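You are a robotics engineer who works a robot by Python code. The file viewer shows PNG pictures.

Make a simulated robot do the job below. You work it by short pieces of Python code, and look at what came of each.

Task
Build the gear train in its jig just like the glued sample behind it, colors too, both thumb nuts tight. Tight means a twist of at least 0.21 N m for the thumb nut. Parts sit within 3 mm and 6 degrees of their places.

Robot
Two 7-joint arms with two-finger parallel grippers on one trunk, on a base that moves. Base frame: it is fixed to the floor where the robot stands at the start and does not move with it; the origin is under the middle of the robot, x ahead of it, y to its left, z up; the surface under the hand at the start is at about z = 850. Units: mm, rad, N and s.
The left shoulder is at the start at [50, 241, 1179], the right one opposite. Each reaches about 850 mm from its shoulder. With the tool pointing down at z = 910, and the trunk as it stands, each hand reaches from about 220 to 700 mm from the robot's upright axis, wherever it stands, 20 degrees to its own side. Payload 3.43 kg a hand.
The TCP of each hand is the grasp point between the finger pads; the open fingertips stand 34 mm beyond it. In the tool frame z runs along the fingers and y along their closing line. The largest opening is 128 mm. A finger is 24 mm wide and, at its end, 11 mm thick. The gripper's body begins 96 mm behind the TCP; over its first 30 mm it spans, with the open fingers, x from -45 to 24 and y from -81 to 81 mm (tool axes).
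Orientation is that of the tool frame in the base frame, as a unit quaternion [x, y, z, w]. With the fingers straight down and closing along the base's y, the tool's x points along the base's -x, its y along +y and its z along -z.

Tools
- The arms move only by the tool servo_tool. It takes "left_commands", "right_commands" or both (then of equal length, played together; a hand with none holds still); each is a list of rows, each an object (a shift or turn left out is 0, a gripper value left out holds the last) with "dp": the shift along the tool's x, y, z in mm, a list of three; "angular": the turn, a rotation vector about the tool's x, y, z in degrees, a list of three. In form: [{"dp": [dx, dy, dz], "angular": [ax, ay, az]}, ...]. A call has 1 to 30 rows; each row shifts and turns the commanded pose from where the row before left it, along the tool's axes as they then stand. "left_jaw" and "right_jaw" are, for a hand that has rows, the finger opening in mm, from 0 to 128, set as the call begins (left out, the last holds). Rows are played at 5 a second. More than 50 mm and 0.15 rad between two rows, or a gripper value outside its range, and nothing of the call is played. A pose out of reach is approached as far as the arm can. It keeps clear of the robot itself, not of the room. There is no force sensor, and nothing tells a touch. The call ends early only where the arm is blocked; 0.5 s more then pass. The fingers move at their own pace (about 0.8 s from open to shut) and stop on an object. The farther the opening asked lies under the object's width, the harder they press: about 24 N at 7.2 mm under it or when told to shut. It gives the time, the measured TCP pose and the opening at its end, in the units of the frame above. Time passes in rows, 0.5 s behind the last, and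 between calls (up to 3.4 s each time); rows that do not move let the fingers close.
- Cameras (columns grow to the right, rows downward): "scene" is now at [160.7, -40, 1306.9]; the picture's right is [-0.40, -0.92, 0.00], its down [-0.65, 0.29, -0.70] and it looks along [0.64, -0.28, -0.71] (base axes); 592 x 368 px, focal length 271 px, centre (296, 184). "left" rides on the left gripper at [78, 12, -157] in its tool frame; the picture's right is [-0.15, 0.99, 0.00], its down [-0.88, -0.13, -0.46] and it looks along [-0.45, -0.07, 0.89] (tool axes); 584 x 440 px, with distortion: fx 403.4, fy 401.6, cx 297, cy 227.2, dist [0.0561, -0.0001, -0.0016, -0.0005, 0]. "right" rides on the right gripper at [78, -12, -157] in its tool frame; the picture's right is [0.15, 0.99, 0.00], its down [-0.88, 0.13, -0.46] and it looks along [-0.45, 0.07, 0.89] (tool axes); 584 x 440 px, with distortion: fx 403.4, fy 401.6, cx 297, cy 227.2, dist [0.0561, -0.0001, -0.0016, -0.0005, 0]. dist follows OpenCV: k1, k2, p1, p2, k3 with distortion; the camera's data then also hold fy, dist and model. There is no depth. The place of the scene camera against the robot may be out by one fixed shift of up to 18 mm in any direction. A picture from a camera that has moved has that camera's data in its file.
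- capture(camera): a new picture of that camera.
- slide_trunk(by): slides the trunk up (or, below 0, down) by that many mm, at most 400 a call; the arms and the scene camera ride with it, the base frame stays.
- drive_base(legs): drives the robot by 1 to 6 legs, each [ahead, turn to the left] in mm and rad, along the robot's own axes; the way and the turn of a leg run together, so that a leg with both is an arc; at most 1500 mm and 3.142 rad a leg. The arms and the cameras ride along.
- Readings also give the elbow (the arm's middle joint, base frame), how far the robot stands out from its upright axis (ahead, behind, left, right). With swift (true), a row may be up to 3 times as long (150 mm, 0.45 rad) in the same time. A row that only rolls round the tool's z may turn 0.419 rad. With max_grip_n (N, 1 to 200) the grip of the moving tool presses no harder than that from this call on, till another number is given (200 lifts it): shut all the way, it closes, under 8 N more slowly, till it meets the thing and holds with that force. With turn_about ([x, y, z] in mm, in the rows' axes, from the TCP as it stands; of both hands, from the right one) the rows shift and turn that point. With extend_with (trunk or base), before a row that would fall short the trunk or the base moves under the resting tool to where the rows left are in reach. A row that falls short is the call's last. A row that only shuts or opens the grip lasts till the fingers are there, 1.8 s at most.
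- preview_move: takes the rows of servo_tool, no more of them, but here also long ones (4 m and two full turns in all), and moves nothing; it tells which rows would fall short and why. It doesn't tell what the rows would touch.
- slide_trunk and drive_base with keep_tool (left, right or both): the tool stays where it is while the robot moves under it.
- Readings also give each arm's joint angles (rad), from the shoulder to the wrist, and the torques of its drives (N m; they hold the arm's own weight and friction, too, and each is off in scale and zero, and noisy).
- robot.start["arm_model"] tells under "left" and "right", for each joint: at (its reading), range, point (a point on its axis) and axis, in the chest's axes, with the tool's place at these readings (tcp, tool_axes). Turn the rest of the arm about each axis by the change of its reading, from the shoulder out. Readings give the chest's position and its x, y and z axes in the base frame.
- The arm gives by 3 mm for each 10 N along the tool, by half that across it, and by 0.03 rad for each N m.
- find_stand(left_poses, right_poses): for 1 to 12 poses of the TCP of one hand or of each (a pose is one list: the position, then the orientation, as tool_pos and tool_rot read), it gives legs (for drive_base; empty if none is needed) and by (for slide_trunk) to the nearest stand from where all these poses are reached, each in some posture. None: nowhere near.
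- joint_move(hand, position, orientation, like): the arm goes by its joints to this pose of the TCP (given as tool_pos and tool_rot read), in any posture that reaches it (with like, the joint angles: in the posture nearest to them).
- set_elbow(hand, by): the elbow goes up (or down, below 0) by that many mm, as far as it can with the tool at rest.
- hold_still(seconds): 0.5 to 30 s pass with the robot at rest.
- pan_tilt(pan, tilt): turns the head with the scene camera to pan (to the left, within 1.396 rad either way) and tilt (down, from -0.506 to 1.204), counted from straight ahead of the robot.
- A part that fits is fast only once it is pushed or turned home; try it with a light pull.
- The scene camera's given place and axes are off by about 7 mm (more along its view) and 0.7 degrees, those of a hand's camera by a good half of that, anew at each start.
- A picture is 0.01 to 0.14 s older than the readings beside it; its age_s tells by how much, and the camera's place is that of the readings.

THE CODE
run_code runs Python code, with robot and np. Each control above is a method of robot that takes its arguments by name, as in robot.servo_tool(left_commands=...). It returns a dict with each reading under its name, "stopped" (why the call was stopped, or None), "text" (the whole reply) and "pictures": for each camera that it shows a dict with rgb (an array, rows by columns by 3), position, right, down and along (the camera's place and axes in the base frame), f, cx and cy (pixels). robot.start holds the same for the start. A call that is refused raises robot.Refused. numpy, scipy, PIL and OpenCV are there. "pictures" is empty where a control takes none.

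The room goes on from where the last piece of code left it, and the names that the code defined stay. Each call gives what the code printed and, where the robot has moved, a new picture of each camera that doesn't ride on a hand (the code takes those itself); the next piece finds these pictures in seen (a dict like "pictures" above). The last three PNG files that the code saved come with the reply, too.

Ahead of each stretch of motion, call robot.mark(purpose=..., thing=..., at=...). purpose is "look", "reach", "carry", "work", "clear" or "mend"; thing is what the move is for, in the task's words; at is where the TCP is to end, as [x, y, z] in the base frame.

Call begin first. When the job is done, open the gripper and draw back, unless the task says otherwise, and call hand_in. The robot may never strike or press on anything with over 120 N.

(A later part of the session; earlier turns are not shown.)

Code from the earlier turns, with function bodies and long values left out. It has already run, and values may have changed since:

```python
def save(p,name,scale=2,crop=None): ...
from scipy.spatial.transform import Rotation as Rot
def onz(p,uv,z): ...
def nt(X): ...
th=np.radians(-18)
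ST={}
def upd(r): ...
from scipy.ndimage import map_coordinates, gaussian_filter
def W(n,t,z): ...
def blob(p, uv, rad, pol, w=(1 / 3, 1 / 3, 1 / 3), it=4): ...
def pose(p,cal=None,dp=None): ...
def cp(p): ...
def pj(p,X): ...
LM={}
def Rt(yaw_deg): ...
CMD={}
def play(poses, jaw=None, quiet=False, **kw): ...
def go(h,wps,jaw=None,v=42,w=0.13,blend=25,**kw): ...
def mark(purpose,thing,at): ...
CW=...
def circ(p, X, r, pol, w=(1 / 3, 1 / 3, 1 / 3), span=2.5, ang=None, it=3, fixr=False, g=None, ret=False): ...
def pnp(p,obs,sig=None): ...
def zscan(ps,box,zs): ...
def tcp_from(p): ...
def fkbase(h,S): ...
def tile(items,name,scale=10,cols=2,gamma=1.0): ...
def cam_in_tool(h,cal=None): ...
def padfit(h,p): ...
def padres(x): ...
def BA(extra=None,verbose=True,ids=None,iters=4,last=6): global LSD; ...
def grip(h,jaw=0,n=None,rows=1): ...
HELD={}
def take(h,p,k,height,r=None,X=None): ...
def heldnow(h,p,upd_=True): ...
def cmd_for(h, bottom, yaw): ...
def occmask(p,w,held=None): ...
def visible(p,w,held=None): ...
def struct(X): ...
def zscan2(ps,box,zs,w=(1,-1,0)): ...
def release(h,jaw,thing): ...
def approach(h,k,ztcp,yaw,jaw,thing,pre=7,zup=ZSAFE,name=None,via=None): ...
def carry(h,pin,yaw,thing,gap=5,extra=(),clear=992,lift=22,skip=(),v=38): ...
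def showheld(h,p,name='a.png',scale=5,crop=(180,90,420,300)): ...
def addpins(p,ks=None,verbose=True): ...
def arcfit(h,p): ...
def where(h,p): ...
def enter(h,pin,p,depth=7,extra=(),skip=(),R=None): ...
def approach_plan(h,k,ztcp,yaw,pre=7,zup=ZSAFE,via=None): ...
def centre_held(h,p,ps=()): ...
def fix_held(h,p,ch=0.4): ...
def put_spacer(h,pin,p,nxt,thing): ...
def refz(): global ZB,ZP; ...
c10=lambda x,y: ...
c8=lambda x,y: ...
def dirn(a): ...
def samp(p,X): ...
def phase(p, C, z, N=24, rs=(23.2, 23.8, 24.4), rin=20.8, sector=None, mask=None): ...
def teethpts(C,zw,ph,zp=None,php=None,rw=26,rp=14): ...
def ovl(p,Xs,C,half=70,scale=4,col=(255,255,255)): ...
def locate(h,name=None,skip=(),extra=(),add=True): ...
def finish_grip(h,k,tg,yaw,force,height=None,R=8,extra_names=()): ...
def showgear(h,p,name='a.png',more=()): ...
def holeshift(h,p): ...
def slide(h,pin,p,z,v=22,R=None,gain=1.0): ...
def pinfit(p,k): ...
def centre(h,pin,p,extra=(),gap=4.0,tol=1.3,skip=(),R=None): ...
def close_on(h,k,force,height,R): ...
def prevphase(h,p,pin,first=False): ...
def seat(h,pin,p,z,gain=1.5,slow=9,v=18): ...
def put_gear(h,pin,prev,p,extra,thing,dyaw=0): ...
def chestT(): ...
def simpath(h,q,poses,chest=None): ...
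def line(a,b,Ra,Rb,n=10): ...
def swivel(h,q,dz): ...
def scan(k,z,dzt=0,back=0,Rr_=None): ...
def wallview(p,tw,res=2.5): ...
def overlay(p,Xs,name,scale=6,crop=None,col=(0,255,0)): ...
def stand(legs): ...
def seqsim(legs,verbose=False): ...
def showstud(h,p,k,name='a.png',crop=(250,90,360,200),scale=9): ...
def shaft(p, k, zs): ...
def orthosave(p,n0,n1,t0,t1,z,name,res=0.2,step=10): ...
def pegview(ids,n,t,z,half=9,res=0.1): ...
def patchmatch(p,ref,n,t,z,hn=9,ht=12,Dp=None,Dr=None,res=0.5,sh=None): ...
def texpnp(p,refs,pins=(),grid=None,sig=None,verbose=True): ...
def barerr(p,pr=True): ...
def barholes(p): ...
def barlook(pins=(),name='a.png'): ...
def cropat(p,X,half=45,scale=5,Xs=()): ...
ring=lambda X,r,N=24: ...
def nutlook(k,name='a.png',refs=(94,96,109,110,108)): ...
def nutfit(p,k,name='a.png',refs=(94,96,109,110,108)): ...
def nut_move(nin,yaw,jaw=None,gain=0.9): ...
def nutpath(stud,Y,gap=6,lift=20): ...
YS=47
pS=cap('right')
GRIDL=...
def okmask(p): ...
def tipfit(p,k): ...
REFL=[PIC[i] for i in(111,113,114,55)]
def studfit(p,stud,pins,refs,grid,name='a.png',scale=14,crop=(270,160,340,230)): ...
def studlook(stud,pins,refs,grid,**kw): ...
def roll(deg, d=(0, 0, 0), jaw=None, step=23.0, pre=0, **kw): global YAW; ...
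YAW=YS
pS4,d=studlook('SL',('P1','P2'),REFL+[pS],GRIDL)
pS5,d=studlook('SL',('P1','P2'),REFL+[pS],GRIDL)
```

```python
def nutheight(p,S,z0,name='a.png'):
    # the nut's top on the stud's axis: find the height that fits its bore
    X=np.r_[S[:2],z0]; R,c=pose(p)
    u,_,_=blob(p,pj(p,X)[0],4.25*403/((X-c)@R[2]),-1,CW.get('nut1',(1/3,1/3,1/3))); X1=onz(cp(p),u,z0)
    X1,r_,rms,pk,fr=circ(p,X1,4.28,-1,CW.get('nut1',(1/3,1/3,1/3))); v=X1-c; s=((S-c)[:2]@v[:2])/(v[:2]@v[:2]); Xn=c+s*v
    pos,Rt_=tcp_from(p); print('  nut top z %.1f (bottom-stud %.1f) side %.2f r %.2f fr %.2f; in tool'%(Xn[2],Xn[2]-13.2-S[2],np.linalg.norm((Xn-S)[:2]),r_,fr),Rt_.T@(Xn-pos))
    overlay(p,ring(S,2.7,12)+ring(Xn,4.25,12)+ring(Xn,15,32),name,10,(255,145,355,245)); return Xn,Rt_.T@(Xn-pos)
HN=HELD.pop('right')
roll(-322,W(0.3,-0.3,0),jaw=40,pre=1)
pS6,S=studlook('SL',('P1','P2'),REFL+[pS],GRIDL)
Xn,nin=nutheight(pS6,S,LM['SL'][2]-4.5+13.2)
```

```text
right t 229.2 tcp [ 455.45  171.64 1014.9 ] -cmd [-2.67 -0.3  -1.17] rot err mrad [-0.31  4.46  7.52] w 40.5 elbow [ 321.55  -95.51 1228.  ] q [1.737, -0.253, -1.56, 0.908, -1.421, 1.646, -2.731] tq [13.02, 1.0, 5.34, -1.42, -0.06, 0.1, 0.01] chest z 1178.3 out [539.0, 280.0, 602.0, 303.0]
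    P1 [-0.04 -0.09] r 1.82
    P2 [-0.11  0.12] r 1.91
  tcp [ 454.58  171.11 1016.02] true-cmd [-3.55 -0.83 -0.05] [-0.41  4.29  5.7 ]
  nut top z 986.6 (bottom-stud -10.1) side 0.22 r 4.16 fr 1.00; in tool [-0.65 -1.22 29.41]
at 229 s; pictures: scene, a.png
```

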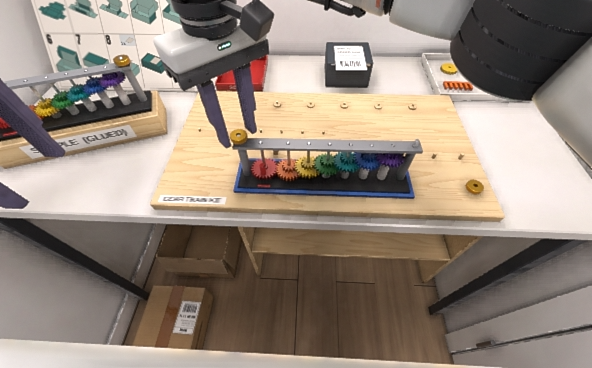

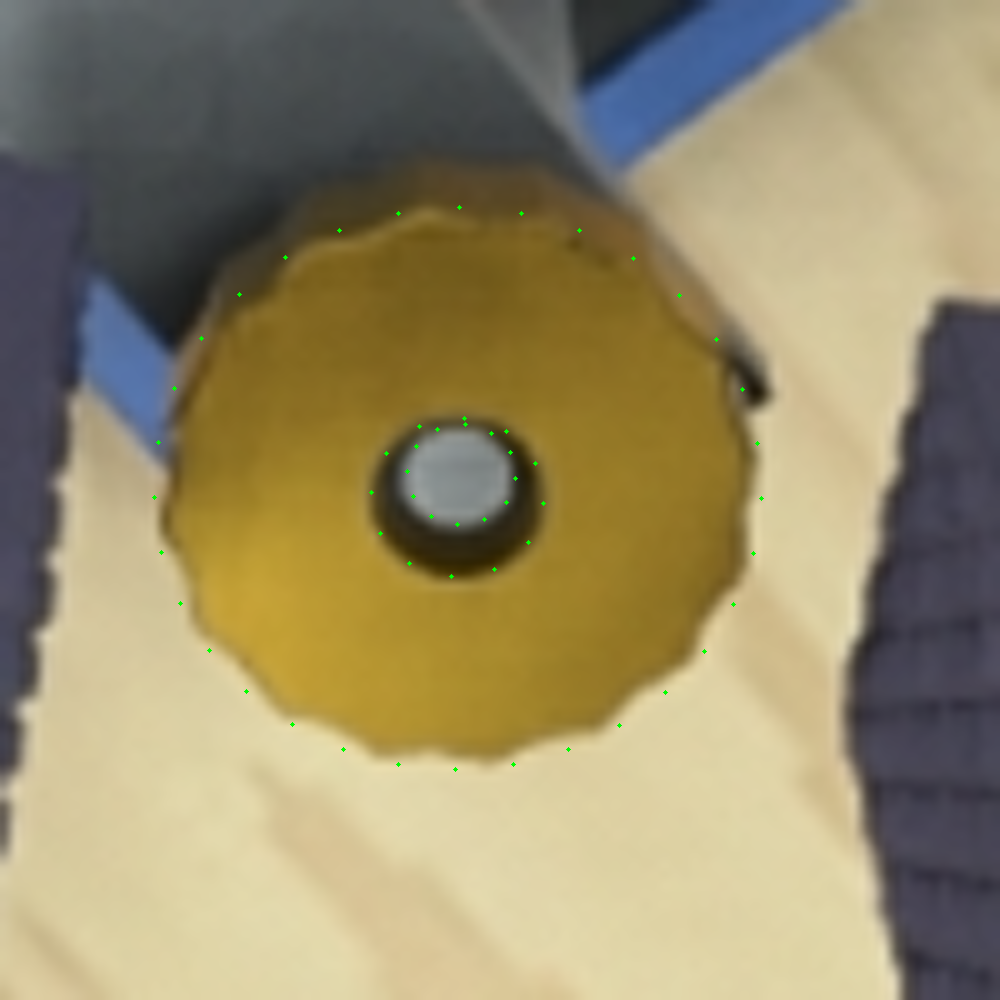

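```python
def studdepth(p,Xn):
    # depth of the stud's flat under the nut's top, from the two circle centres
    R,c=pose(p); X1,r1,_,_,f1=circ(p,Xn,4.22,-1,(0.5,0.5,0),span=1.5)
    u,_,_=blob(p,pj(p,Xn-[0,0,1.5])[0],2.8*403/((Xn-c)@R[2]),1,(0,0,1)); X2,r2,_,_,f2=circ(p,onz(cp(p),u,Xn[2]),2.85,1,(0,0,1),span=1.5)
    v=(Xn-c); h=v[:2]/np.linalg.norm(v[:2]); tan=np.linalg.norm(v[:2])/-v[2]; dep=((X1-X2)[:2]@h)/tan
    print('  stud flat %.2f under nut top (r %.2f %.2f fr %.2f %.2f side %.2f)'%(dep,r1,r2,f1,f2,np.cross(np.r_[h,0],X1-X2)[2])); return dep
def knurl(p,Xn):
    # lobe angle (deg, ccw from +n, mod 22.5) from the outline on the side away from the camera
    R,c=pose(p); a0=np.arctan2(*(Xn-c)[1::-1]); a=a0+np.radians(np.arange(-67.5,67.5,0.5)); rr=np.arange(13,17,0.1)
    X=Xn+rr[:,None,None]*np.stack([np.cos(a),np.sin(a),0*a],1)[None]; uv=pj(p,X.reshape(-1,3)); rgb=p['rgb'].astype(float)
    v=np.stack([map_coordinates(rgb[...,k],[uv[:,1],uv[:,0]],order=3) for k in range(3)],1).reshape(len(rr),len(a),3)
    g=np.linalg.norm(v[4:]-v[:-4],axis=2); w=np.clip(g-0.5*g.max(0),0,None); e=(w*rr[2:-2,None]).sum(0)/w.sum(0); e=e-gaussian_filter(e,30)
    F=(e*np.exp(16j*a)).mean(); ph=(np.degrees(np.angle(F))/16-np.degrees(th))%22.5
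    pos,Rt_=tcp_from(p); hy=np.degrees(np.arctan2(Rt_[1,0],Rt_[0,0])-th)
    print('  knurl %.1f amp %.2f; against the hand %.1f'%(ph,2*abs(F),(ph-hy)%22.5)); return ph,(ph-hy)%22.5
studdepth(pS6,Xn); knurl(pS6,Xn); knurl(pS5,LM['SL']+[0,0,8.7])
AX=np.array([0.3,-0.3,24.3])
R=Rt(YAW); dd=nin-AX; dd[:2]*=0.8
mark('work','thumb nut',CMD['right'][0]+R@dd)
go('right',[(CMD['right'][0]+R@dd,R)],v=12)
pS7,S=studlook('SL',('P1','P2'),REFL+[pS],GRIDL); Xn,nin=nutheight(pS7,S,Xn[2]); studdepth(pS7,Xn)
```

```text
stud flat 2.56 under nut top (r 4.29 2.67 fr 1.00 1.00 side -0.01)
  knurl 13.9 amp 0.28; against the hand 15.5
  knurl 14.0 amp 0.27; against the hand 0.1
right t 229.9 tcp [ 456.44  172.17 1009.4 ] -cmd [-2.74  0.25 -1.56] rot err mrad [0.71 2.74 3.17] w 40.5 elbow [ 320.85  -96.26 1224.6 ] q [1.728, -0.255, -1.566, 0.902, -1.426, 1.639, -2.731] tq [13.66, 1.17, 5.18, -1.19, -0.1, 0.01, -0.01] chest z 1178.3 out [540.0, 280.0, 602.0, 303.0]
    P1 [-0.04 -0.09] r 1.79
    P2 [-0.13  0.07] r 1.87
  tcp [ 456.09  171.15 1011.25] true-cmd [-3.09 -0.78  0.29] [-0.33  4.11  1.53]
  nut top z 986.6 (bottom-stud -10.1) side 0.19 r 4.29 fr 0.96; in tool [ 0.52 -0.18 24.65]
  stud flat 2.68 under nut top (r 4.29 2.68 fr 0.96 1.00 side -0.01)
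at 230 s; pictures: scene, a.png
```

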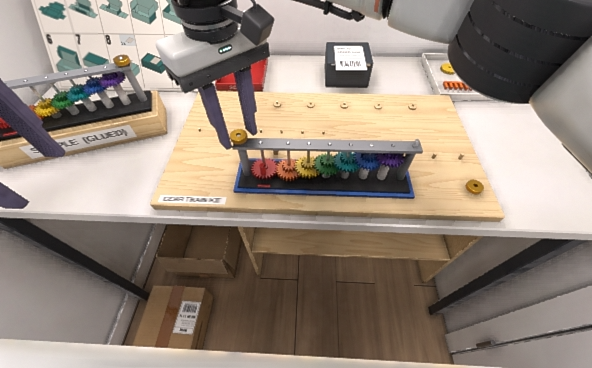

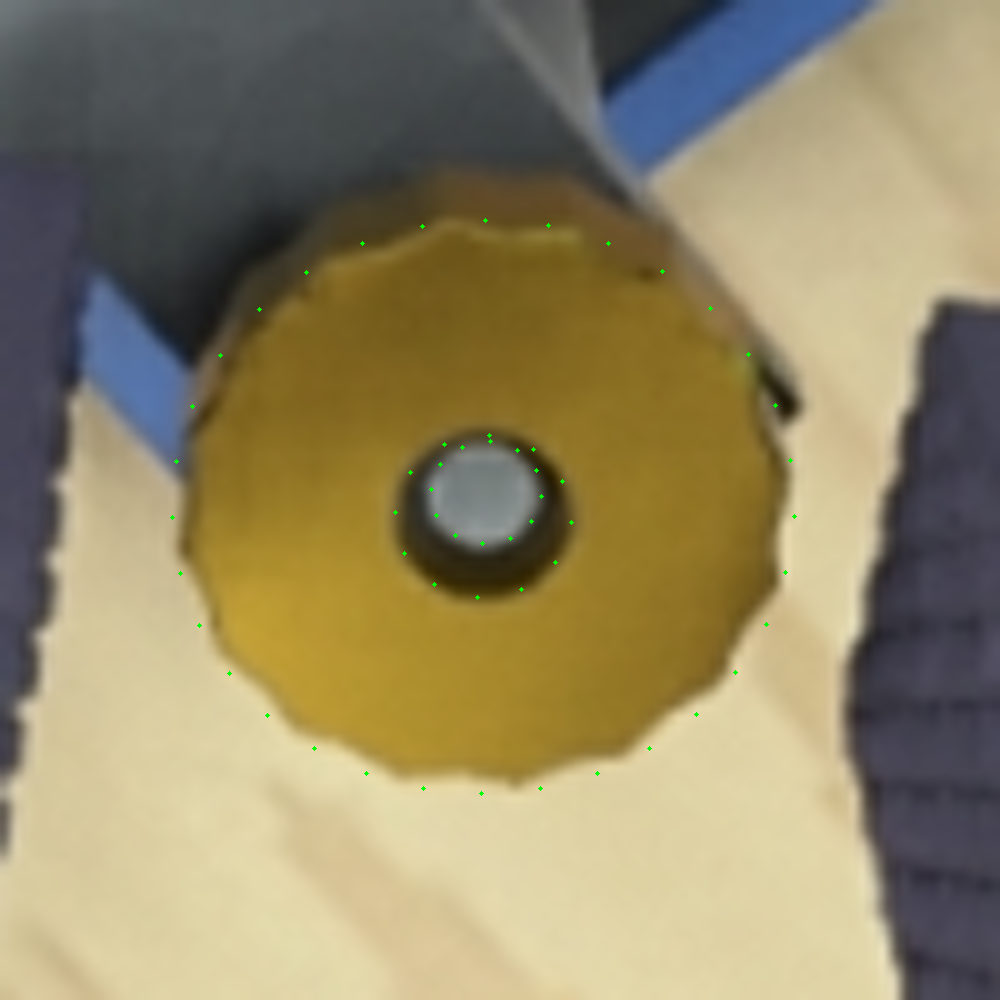

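```python
NZ=Xn[2]
def nutcheck(stud,pins,refs,grid,name='a.png'):
    global NZ
    p,S=studlook(stud,pins,refs,grid); Xn,nin=nutheight(p,S,NZ,name); dep=studdepth(p,Xn); k=knurl(p,Xn); NZ=Xn[2]
    return p,nin,dep,k
grip('right',0,15)
p_,nin,dep,k=nutcheck('SL',('P1','P2'),REFL+[pS],GRIDL,'b.png')
roll(170,W(-0.5,-0.2,-1.5))
p_,nin,dep,k=nutcheck('SL',('P1','P2'),REFL+[pS],GRIDL)
```

```text
right t 231.1 tcp [ 456.31  172.24 1009.4 ] -cmd [-2.87  0.31 -1.56] rot err mrad [ 2.74 -0.71  3.17] w 29.2 elbow [ 320.85  -96.26 1224.6 ] q [1.728, -0.253, -1.566, 0.906, -1.428, 1.637, -2.73] tq [13.7, 1.87, 4.89, -0.71, 0.02, 0.07, 0.01] chest z 1178.3 out [540.0, 280.0, 602.0, 303.0]
    P1 [ 0.06 -0.12] r 1.80
    P2 [-0.06  0.06] r 1.87
  tcp [ 456.08  171.24 1011.26] true-cmd [-3.1  -0.68  0.31] [0.19 1.64 1.84]
  nut top z 986.7 (bottom-stud -10.1) side 0.16 r 4.30 fr 0.94; in tool [ 0.59 -0.26 24.58]
  stud flat 2.83 under nut top (r 4.30 2.67 fr 0.94 1.00 side -0.01)
  knurl 14.1 amp 0.31; against the hand 16.0
right t 233.3 tcp [ 455.73  171.42 1010.8 ] -cmd [-2.94 -0.3   1.34] rot err mrad [-1.63 -1.16  6.71] w 29.2 elbow [ 318.16  -96.72 1243.7 ] q [1.803, -0.257, -1.7, 0.913, -1.279, 1.562, 0.223] tq [11.92, 1.44, 3.82, -0.94, 0.19, -0.22, 0.04] chest z 1176.8 out [543.0, 280.0, 602.0, 303.0]
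  tcp [ 456.09  169.98 1011.09] true-cmd [-2.58 -1.74  1.63] [-0.86 -1.56  7.67]
  nut top z 986.2 (bottom-stud -10.5) side 0.64 r 4.30 fr 1.00; in tool [ 0.49 -0.24 24.86]
  stud flat 2.14 under nut top (r 4.31 2.71 fr 1.00 1.00 side -0.00)
  knurl 2.4 amp 0.25; against the hand 16.4
at 233 s; pictures: scene, b.png, a.png
```

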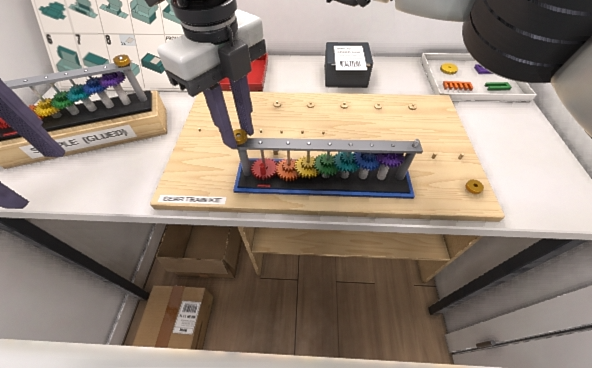

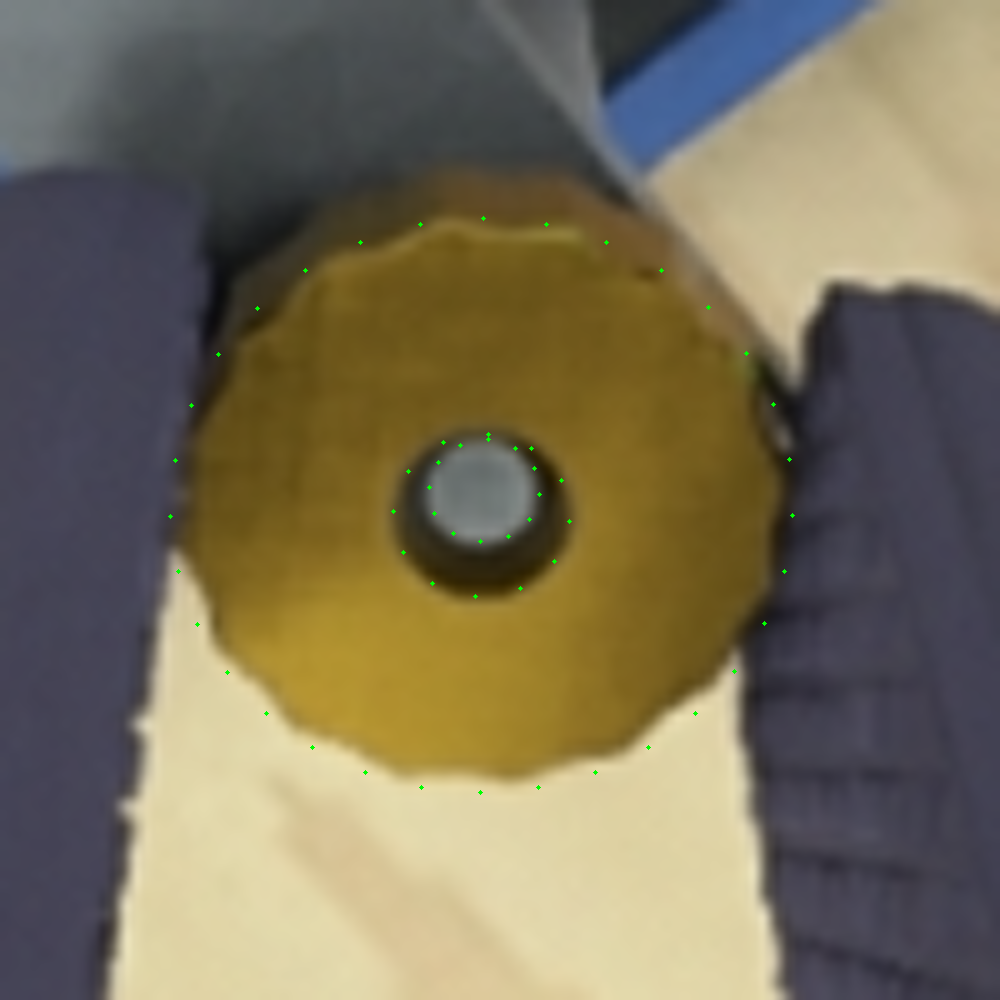

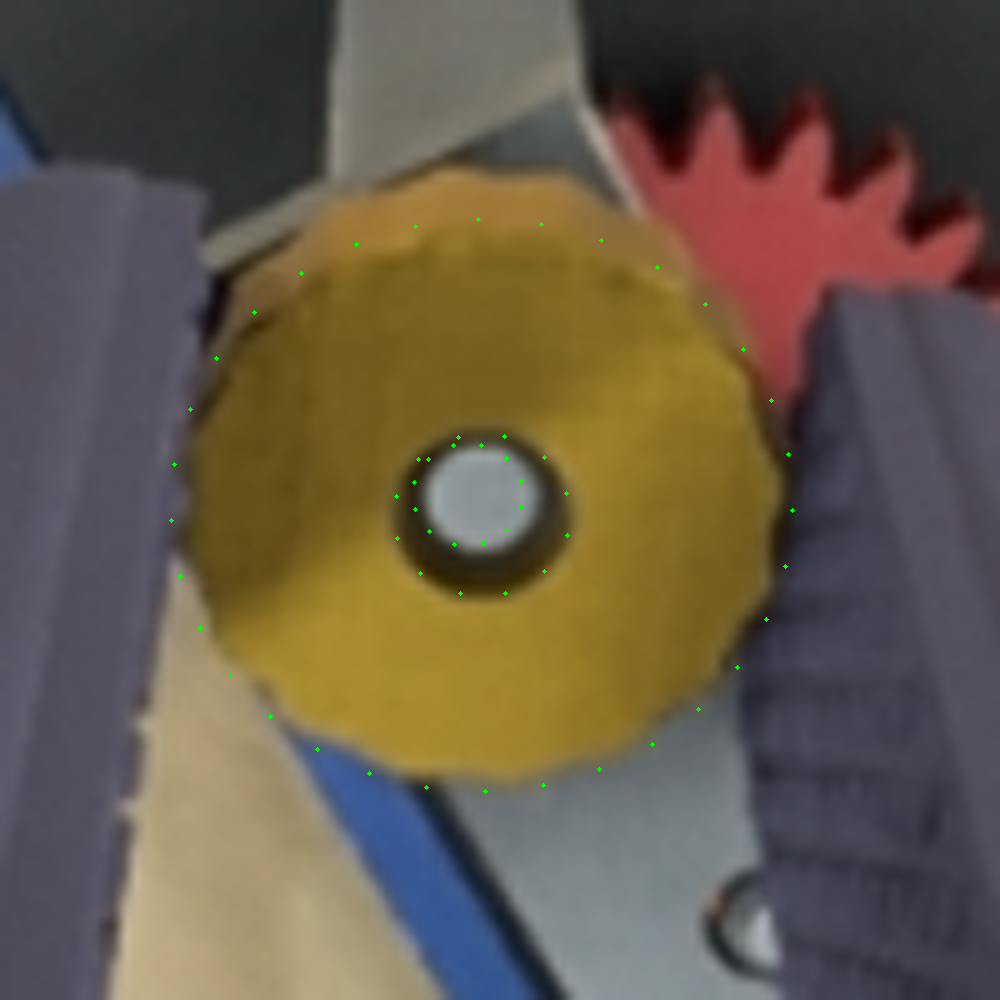

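```python
roll(150,W(0,0,-0.2))
p_,nin,dep,k=nutcheck('SL',('P1','P2'),REFL+[pS],GRIDL,'b.png')
roll(-320,W(0.3,0.2,-0.3),jaw=38,pre=1)
p_,nin,dep,k=nutcheck('SL',('P1','P2'),REFL+[pS],GRIDL)
```

```text
right t 235.2 tcp [ 456.46  171.45 1009.2 ] -cmd [-2.22 -0.28 -0.06] rot err mrad [ 0.54 -5.63  7.13] w 29.2 elbow [ 307.21  -88.92 1271.4 ] q [1.918, -0.278, -1.904, 0.927, -1.047, 1.445, 2.801] tq [12.75, 2.55, 4.2, -1.65, 0.58, 0.88, 0.09] chest z 1178.3 out [544.0, 280.0, 602.0, 303.0]
    P1 [ 0.11 -0.11] r 1.83
  tcp [ 455.39  171.19 1010.38] true-cmd [-3.29 -0.53  1.13] [-0.34 -5.4   5.73]
  nut top z 985.7 (bottom-stud -11.1) side 0.01 r 4.27 fr 1.00; in tool [ 0.49 -0.29 24.7 ]
  stud flat 1.69 under nut top (r 4.28 2.72 fr 1.00 1.00 side 0.00)
  knurl 9.1 amp 0.29; against the hand 15.7
right t 239.3 tcp [ 456.52  170.62 1009.3 ] -cmd [-2.46 -1.3   0.34] rot err mrad [-2.03  3.45  7.52] w 38.1 elbow [ 321.51  -92.79 1221.1 ] q [1.724, -0.25, -1.566, 0.918, -1.433, 1.637, -2.726] tq [14.24, 1.56, 5.26, -0.41, 0.02, -0.1, 0.03] chest z 1178.4 out [538.0, 280.0, 602.0, 303.0]
    P1 [-0.09 -0.15] r 1.81
    P2 [-0.18  0.05] r 1.84
  tcp [ 454.47  170.62 1009.81] true-cmd [-4.51 -1.31  0.85] [-3.96  1.04  5.52]
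  nut top z 985.7 (bottom-stud -11.1) side 0.21 r 4.26 fr 1.00; in tool [-0.96 -0.8  24.16]
  stud flat 1.79 under nut top (r 4.26 2.72 fr 1.00 1.00 side -0.01)
  knurl 7.9 amp 0.25; against the hand 9.6
at 239 s; pictures: scene, b.png, a.png
```

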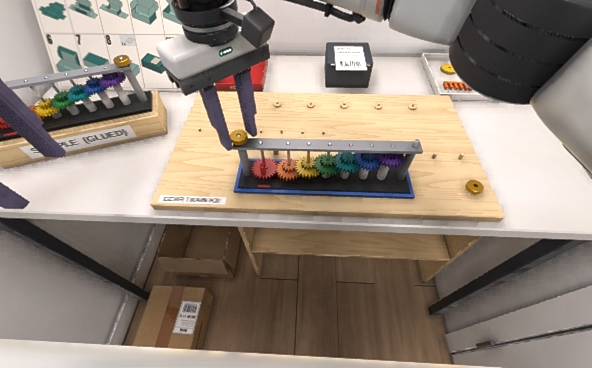

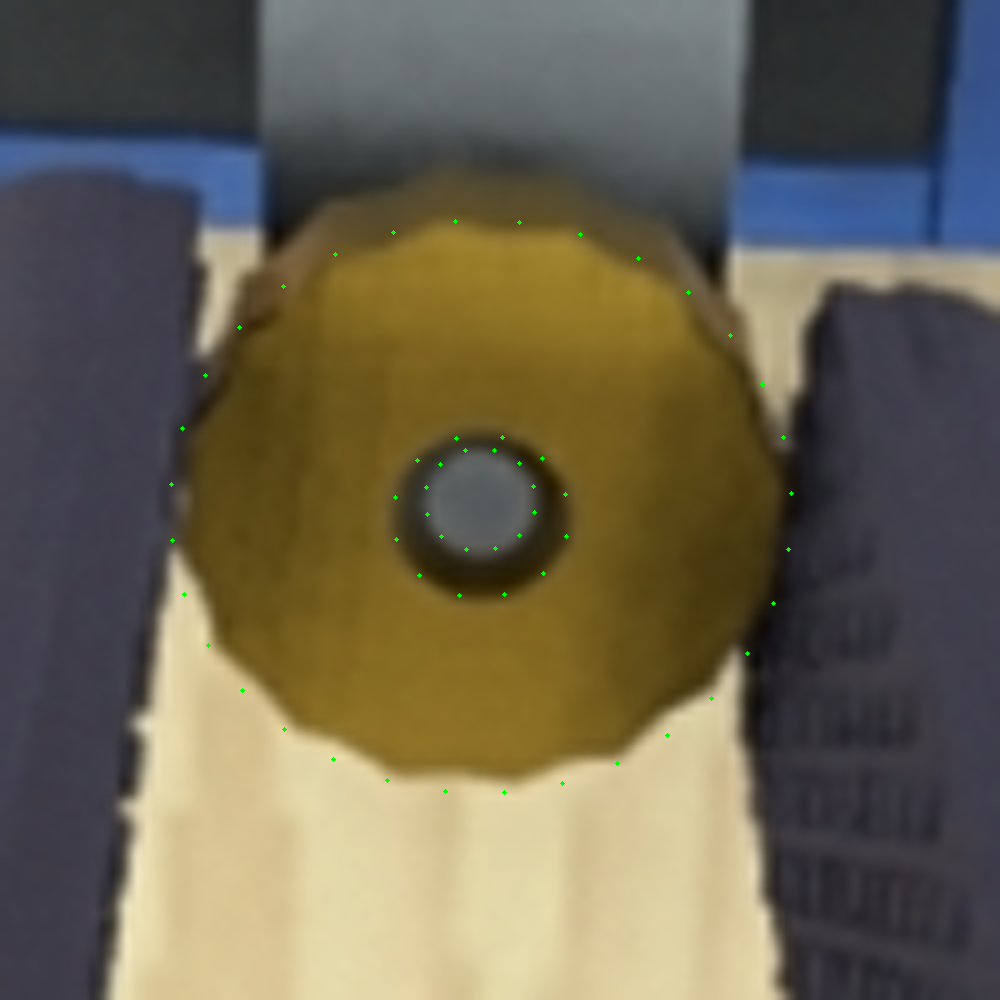

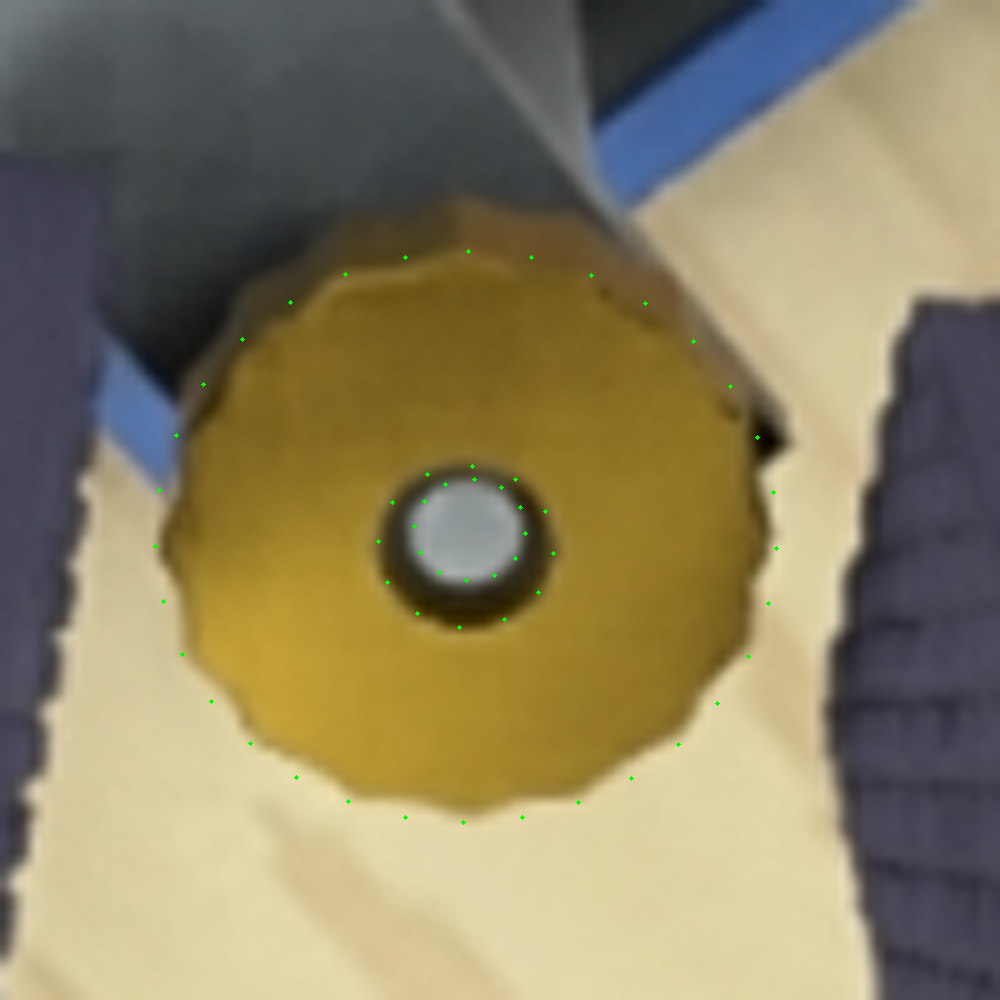

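```python
AX=np.array([0.45,-0.3,24.4])
def regrip(nin,force=15,tol=0.7):
    R=Rt(YAW); dd=nin-AX; dd[:2]*=0.85; dd[2]=0
    if abs(dd[0])>tol or abs(dd[1])>1.2: go('right',[(CMD['right'][0]+R@dd,R)],v=12); return R@dd
    return np.zeros(3)
sh=regrip(nin)
roll(320,W(-0.8,-0.1,-1.0),jaw=0,pre=1,max_grip_n=15)
p_,nin,dep,k=nutcheck('SL',('P1','P2'),REFL+[pS],GRIDL,'b.png')
if abs(ST['right_joint torques'][6])<0.15:
    roll(-320,W(1.0,0.1,-0.1),jaw=38,pre=1)
    p_,nin,dep,k=nutcheck('SL',('P1','P2'),REFL+[pS],GRIDL)
```

```text
right t 240.1 tcp [ 455.58  171.58 1008.2 ] -cmd [-4.57 -0.85 -0.76] rot err mrad [-1.01  1.72  5.13] w 38.1 elbow [ 321.28  -93.39 1222.6 ] q [1.723, -0.253, -1.566, 0.909, -1.433, 1.637, -2.726] tq [14.3, 2.01, 5.24, -0.38, -0.03, 0.14, 0.05] chest z 1178.3 out [539.0, 280.0, 602.0, 303.0]
right t 244.3 tcp [ 457.16  171.25 1008.1 ] -cmd [-2.19 -1.08  0.14] rot err mrad [-1.   -4.36  1.6 ] w 28.9 elbow [ 307.16  -88.1  1271.  ] q [1.911, -0.279, -1.901, 0.92, -1.054, 1.452, 2.805] tq [12.37, 1.59, 4.2, -2.01, 0.57, 0.54, 0.09] chest z 1177.3 out [544.0, 280.0, 602.0, 304.0]
    P1 [ 0.15 -0.23] r 1.80
  tcp [ 455.44  170.71 1008.62] true-cmd [-3.9  -1.62  0.67] [-2.38 -2.96  3.88]
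  nut top z 984.6 (bottom-stud -12.1) side 0.04 r 4.25 fr 1.00; in tool [ 0.08 -0.27 23.99]
  stud flat 0.73 under nut top (r 4.27 2.74 fr 1.00 1.00 side 0.04)
  knurl 4.3 amp 0.24; against the hand 11.0
right t 248.4 tcp [ 457.03  171.31 1008.6 ] -cmd [-3.32 -1.12  0.74] rot err mrad [-0.71 -2.74  9.47] w 37.9 elbow [ 318.94  -97.83 1221.6 ] q [1.723, -0.251, -1.566, 0.913, -1.436, 1.635, -2.731] tq [13.37, 1.23, 5.35, -0.24, -0.04, -0.01, 0.08] chest z 1177.3 out [540.0, 280.0, 602.0, 303.0]
    P1 [-0.03 -0.08] r 1.83
    P2 [-0.06  0.08] r 1.85
  tcp [ 456.25  170.86 1008.32] true-cmd [-4.1  -1.57  0.47] [-2.96 -1.32  8.27]
  nut top z 984.5 (bottom-stud -12.2) side 0.20 r 4.29 fr 1.00; in tool [ 0.46  0.25 23.82]
  stud flat 0.55 under nut top (r 4.29 2.74 fr 1.00 1.00 side -0.01)
  knurl 3.4 amp 0.27; against the hand 4.9
at 248 s; pictures: scene, b.png, a.png
```

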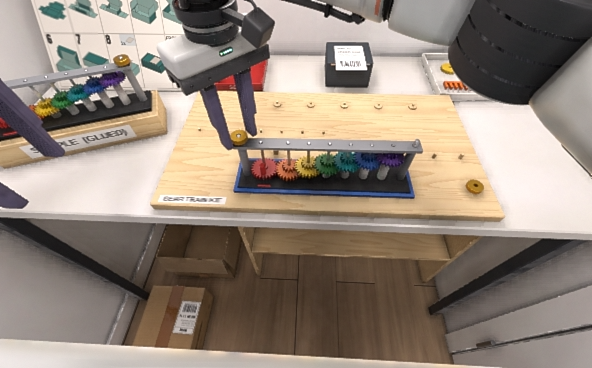

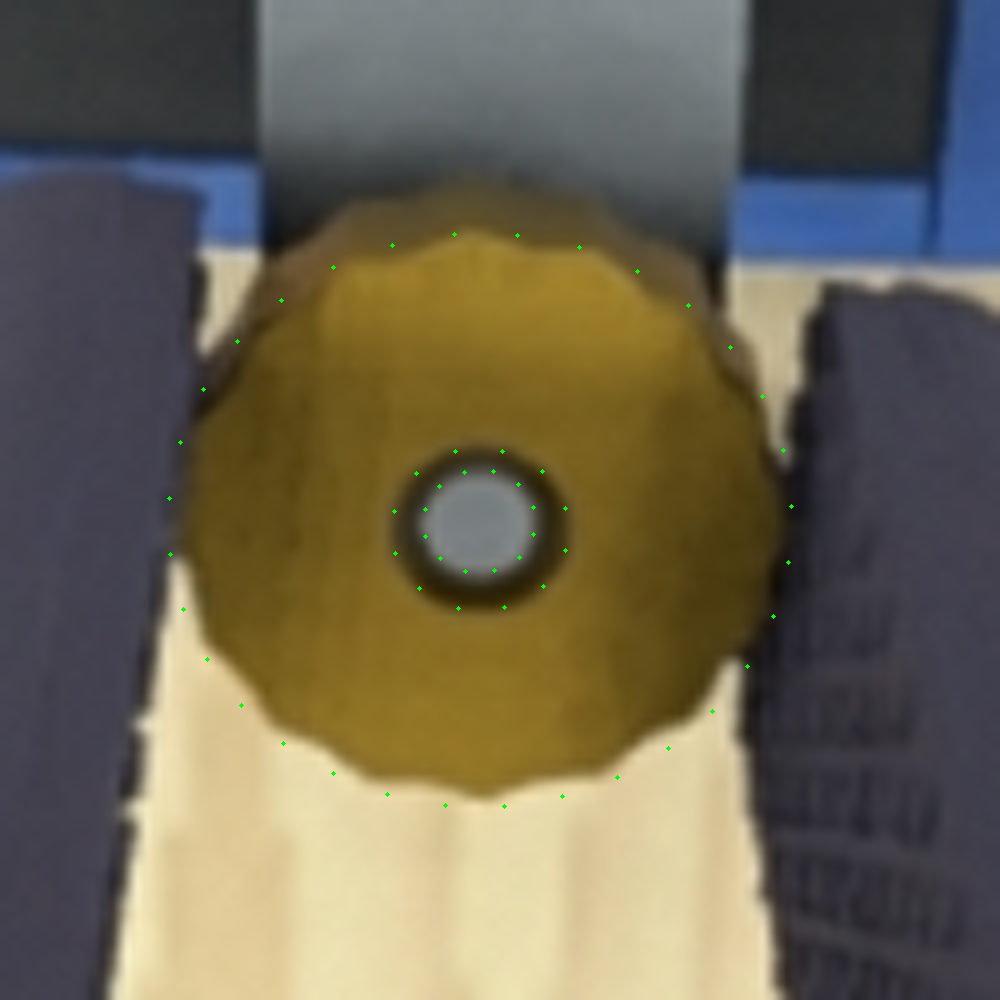

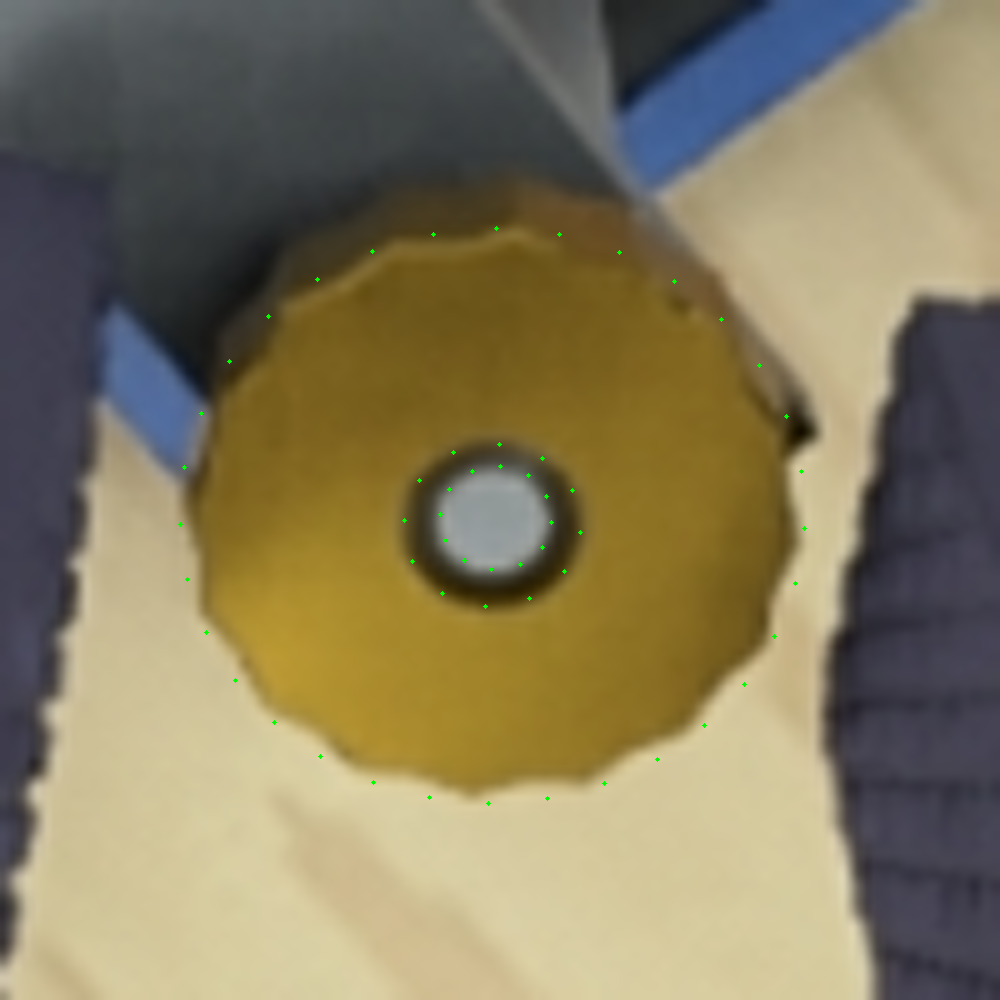

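```python
def tq(n=8): 
    v=[robot.capture(camera='right').get('right_joint torques') for i in range(n)]
    return None if v[0] is None else (np.round(np.mean(v,0),2),np.round(np.std(v,0)[6],3))
sh=regrip(nin)
roll(190,W(-0.6,-0.1,-0.3),jaw=0,pre=1,max_grip_n=15)
p_,nin,dep,k=nutcheck('SL',('P1','P2'),REFL+[pS],GRIDL,'b.png'); print(tq(3))
if abs(ST['right_joint torques'][6])<0.15:
    roll(130,W(-0.3,0,-0.4))
    p_,nin,dep,k=nutcheck('SL',('P1','P2'),REFL+[pS],GRIDL)
```

```text
right t 251.4 tcp [ 456.65  171.82 1007.3 ] -cmd [-3.09 -0.51 -0.26] rot err mrad [ 0.    0.   -0.93] w 28.7 elbow [ 319.65  -92.55 1242.4 ] q [1.805, -0.258, -1.719, 0.913, -1.265, 1.55, 0.574] tq [14.04, 0.39, 5.32, -1.17, 0.61, -0.21, 0.08] chest z 1178.6 out [559.0, 280.0, 602.0, 303.0]
  tcp [ 456.04  170.03 1007.69] true-cmd [-3.7  -2.3   0.14] [-0.2   0.15  1.3 ]
  nut top z 983.5 (bottom-stud -13.2) side 0.64 r 4.26 fr 1.00; in tool [ 0.21 -0.2  24.18]
  stud flat -0.11 under nut top (r 4.29 2.79 fr 1.00 1.00 side 0.00)
  knurl 15.9 amp 0.26; against the hand 5.3
None
right t 253.1 tcp [ 456.65  171.82 1006.8 ] -cmd [-2.79 -0.51 -0.36] rot err mrad [ 1.54 -1.27  1.6 ] w 28.7 elbow [ 309.07  -90.42 1266.  ] q [1.909, -0.279, -1.902, 0.918, -1.052, 1.45, 2.803] tq [13.81, 2.4, 4.61, -3.0, 0.11, 0.06, 0.04] chest z 1178.2 out [545.0, 280.0, 602.0, 304.0]
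    P1 [0.12 0.11] r 1.79
  tcp [ 455.6   171.25 1007.48] true-cmd [-3.84 -1.08  0.33] [-1.31 -0.15  3.68]
  nut top z 983.5 (bottom-stud -13.2) side 0.06 r 4.31 fr 0.98; in tool [ 0.29 -0.27 23.94]
  stud flat -0.56 under nut top (r 4.31 2.75 fr 0.98 1.00 side -0.02)
  knurl 21.4 amp 0.19; against the hand 5.7
at 253 s; pictures: scene, b.png, a.png
```

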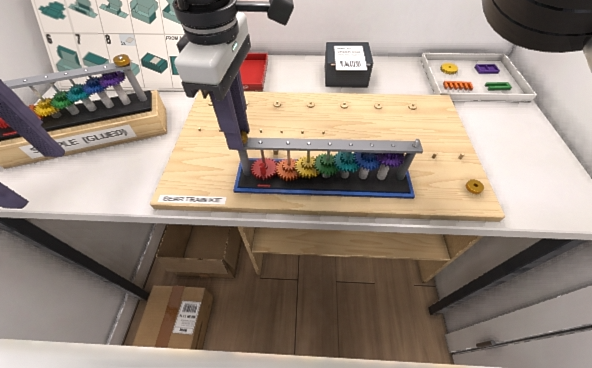

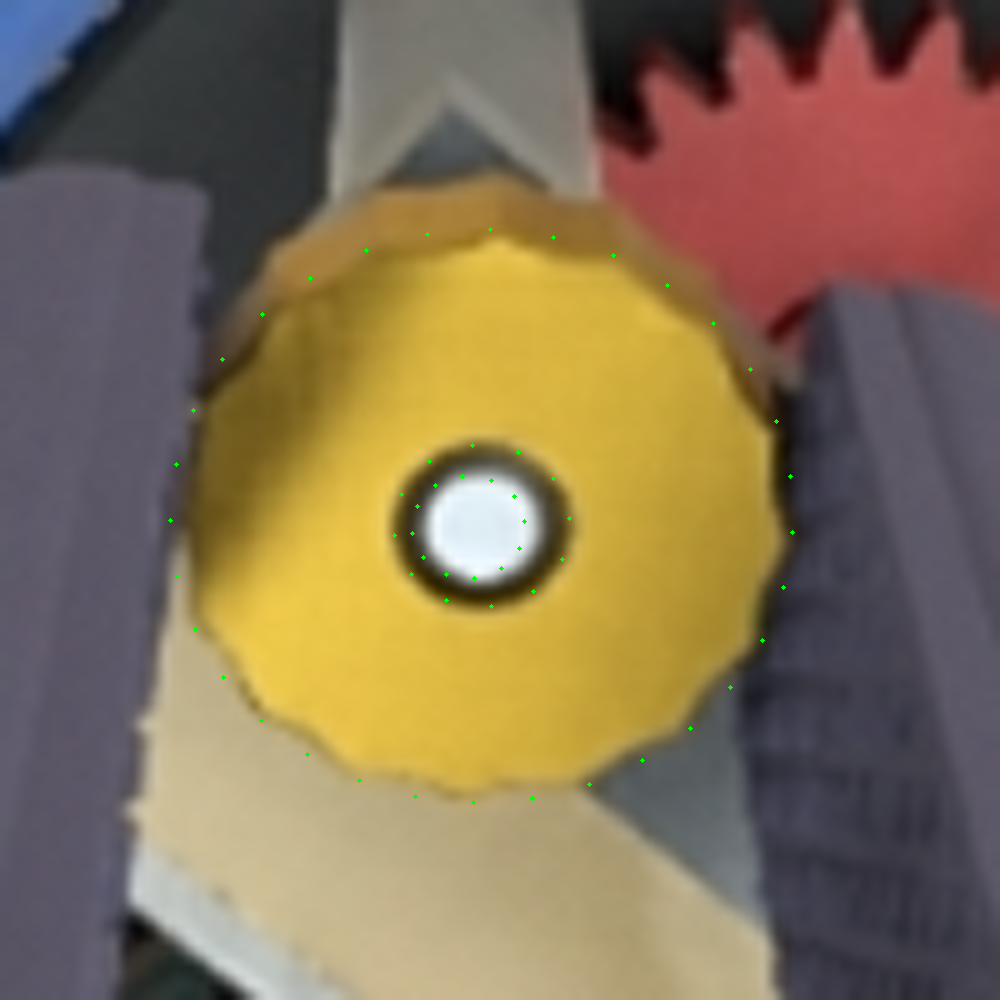

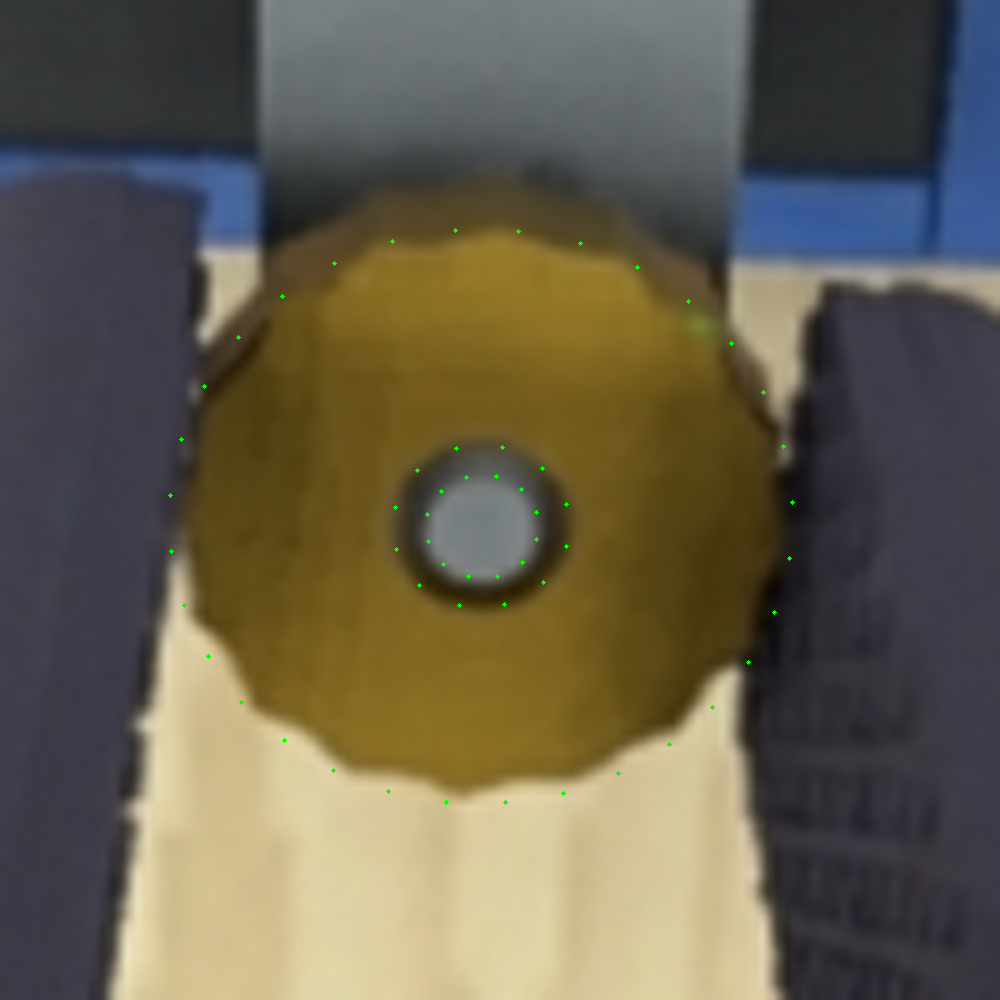

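```python
roll(-320,W(0.9,0.1,0.1),jaw=38,pre=1)
p_,nin,dep,k=nutcheck('SL',('P1','P2'),REFL+[pS],GRIDL,'b.png')
sh=regrip(nin)
TURN=960
roll(100,W(-0.3,-0.1,-0.3),jaw=0,pre=1,max_grip_n=15); TURN+=100
p_,nin,dep,k=nutcheck('SL',('P1','P2'),REFL+[pS],GRIDL)
```

```text
right t 257.1 tcp [ 457.25  171.28 1007.2 ] -cmd [-3.1  -1.15 -0.06] rot err mrad [-1.01  1.72 13.37] w 37.8 elbow [ 321.11  -94.81 1218.8 ] q [1.721, -0.253, -1.567, 0.909, -1.435, 1.634, -2.737] tq [13.31, 0.99, 5.11, -1.31, -0.14, 0.1, 0.05] chest z 1178.3 out [540.0, 280.0, 602.0, 303.0]
    P1 [ 0.01 -0.11] r 1.81
    P2 [-0.04  0.02] r 1.87
  tcp [ 456.59  170.69 1007.55] true-cmd [-3.76 -1.75  0.3 ] [-1.23  0.47  8.22]
  nut top z 983.4 (bottom-stud -13.4) side 0.23 r 4.33 fr 1.00; in tool [ 0.58  0.47 24.19]
  stud flat -0.59 under nut top (r 4.33 2.77 fr 1.00 1.00 side 0.02)
  knurl 21.2 amp 0.26; against the hand 0.2
right t 259.7 tcp [ 456.87  171.47 1006.7 ] -cmd [-3.17 -0.86 -0.26] rot err mrad [-1.88  0.67  7.6 ] w 29.3 elbow [ 320.02  -97.27 1232.4 ] q [1.763, -0.258, -1.644, 0.904, -1.349, 1.593, -0.997] tq [14.92, 1.41, 5.07, -2.55, -0.47, -0.97, 0.1] chest z 1178.1 out [545.0, 280.0, 601.0, 303.0]
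  tcp [ 456.72  170.63 1007.22] true-cmd [-3.32 -1.7   0.26] [-2.5   0.89  7.19]
  nut top z 983.7 (bottom-stud -13.0) side 0.44 r 4.31 fr 1.00; in tool [ 0.82 -0.33 23.5 ]
  stud flat -0.95 under nut top (r 4.30 2.78 fr 1.00 1.00 side 0.03)
  knurl 8.1 amp 0.17; against the hand 19.7
at 260 s; pictures: scene, b.png, a.png
```

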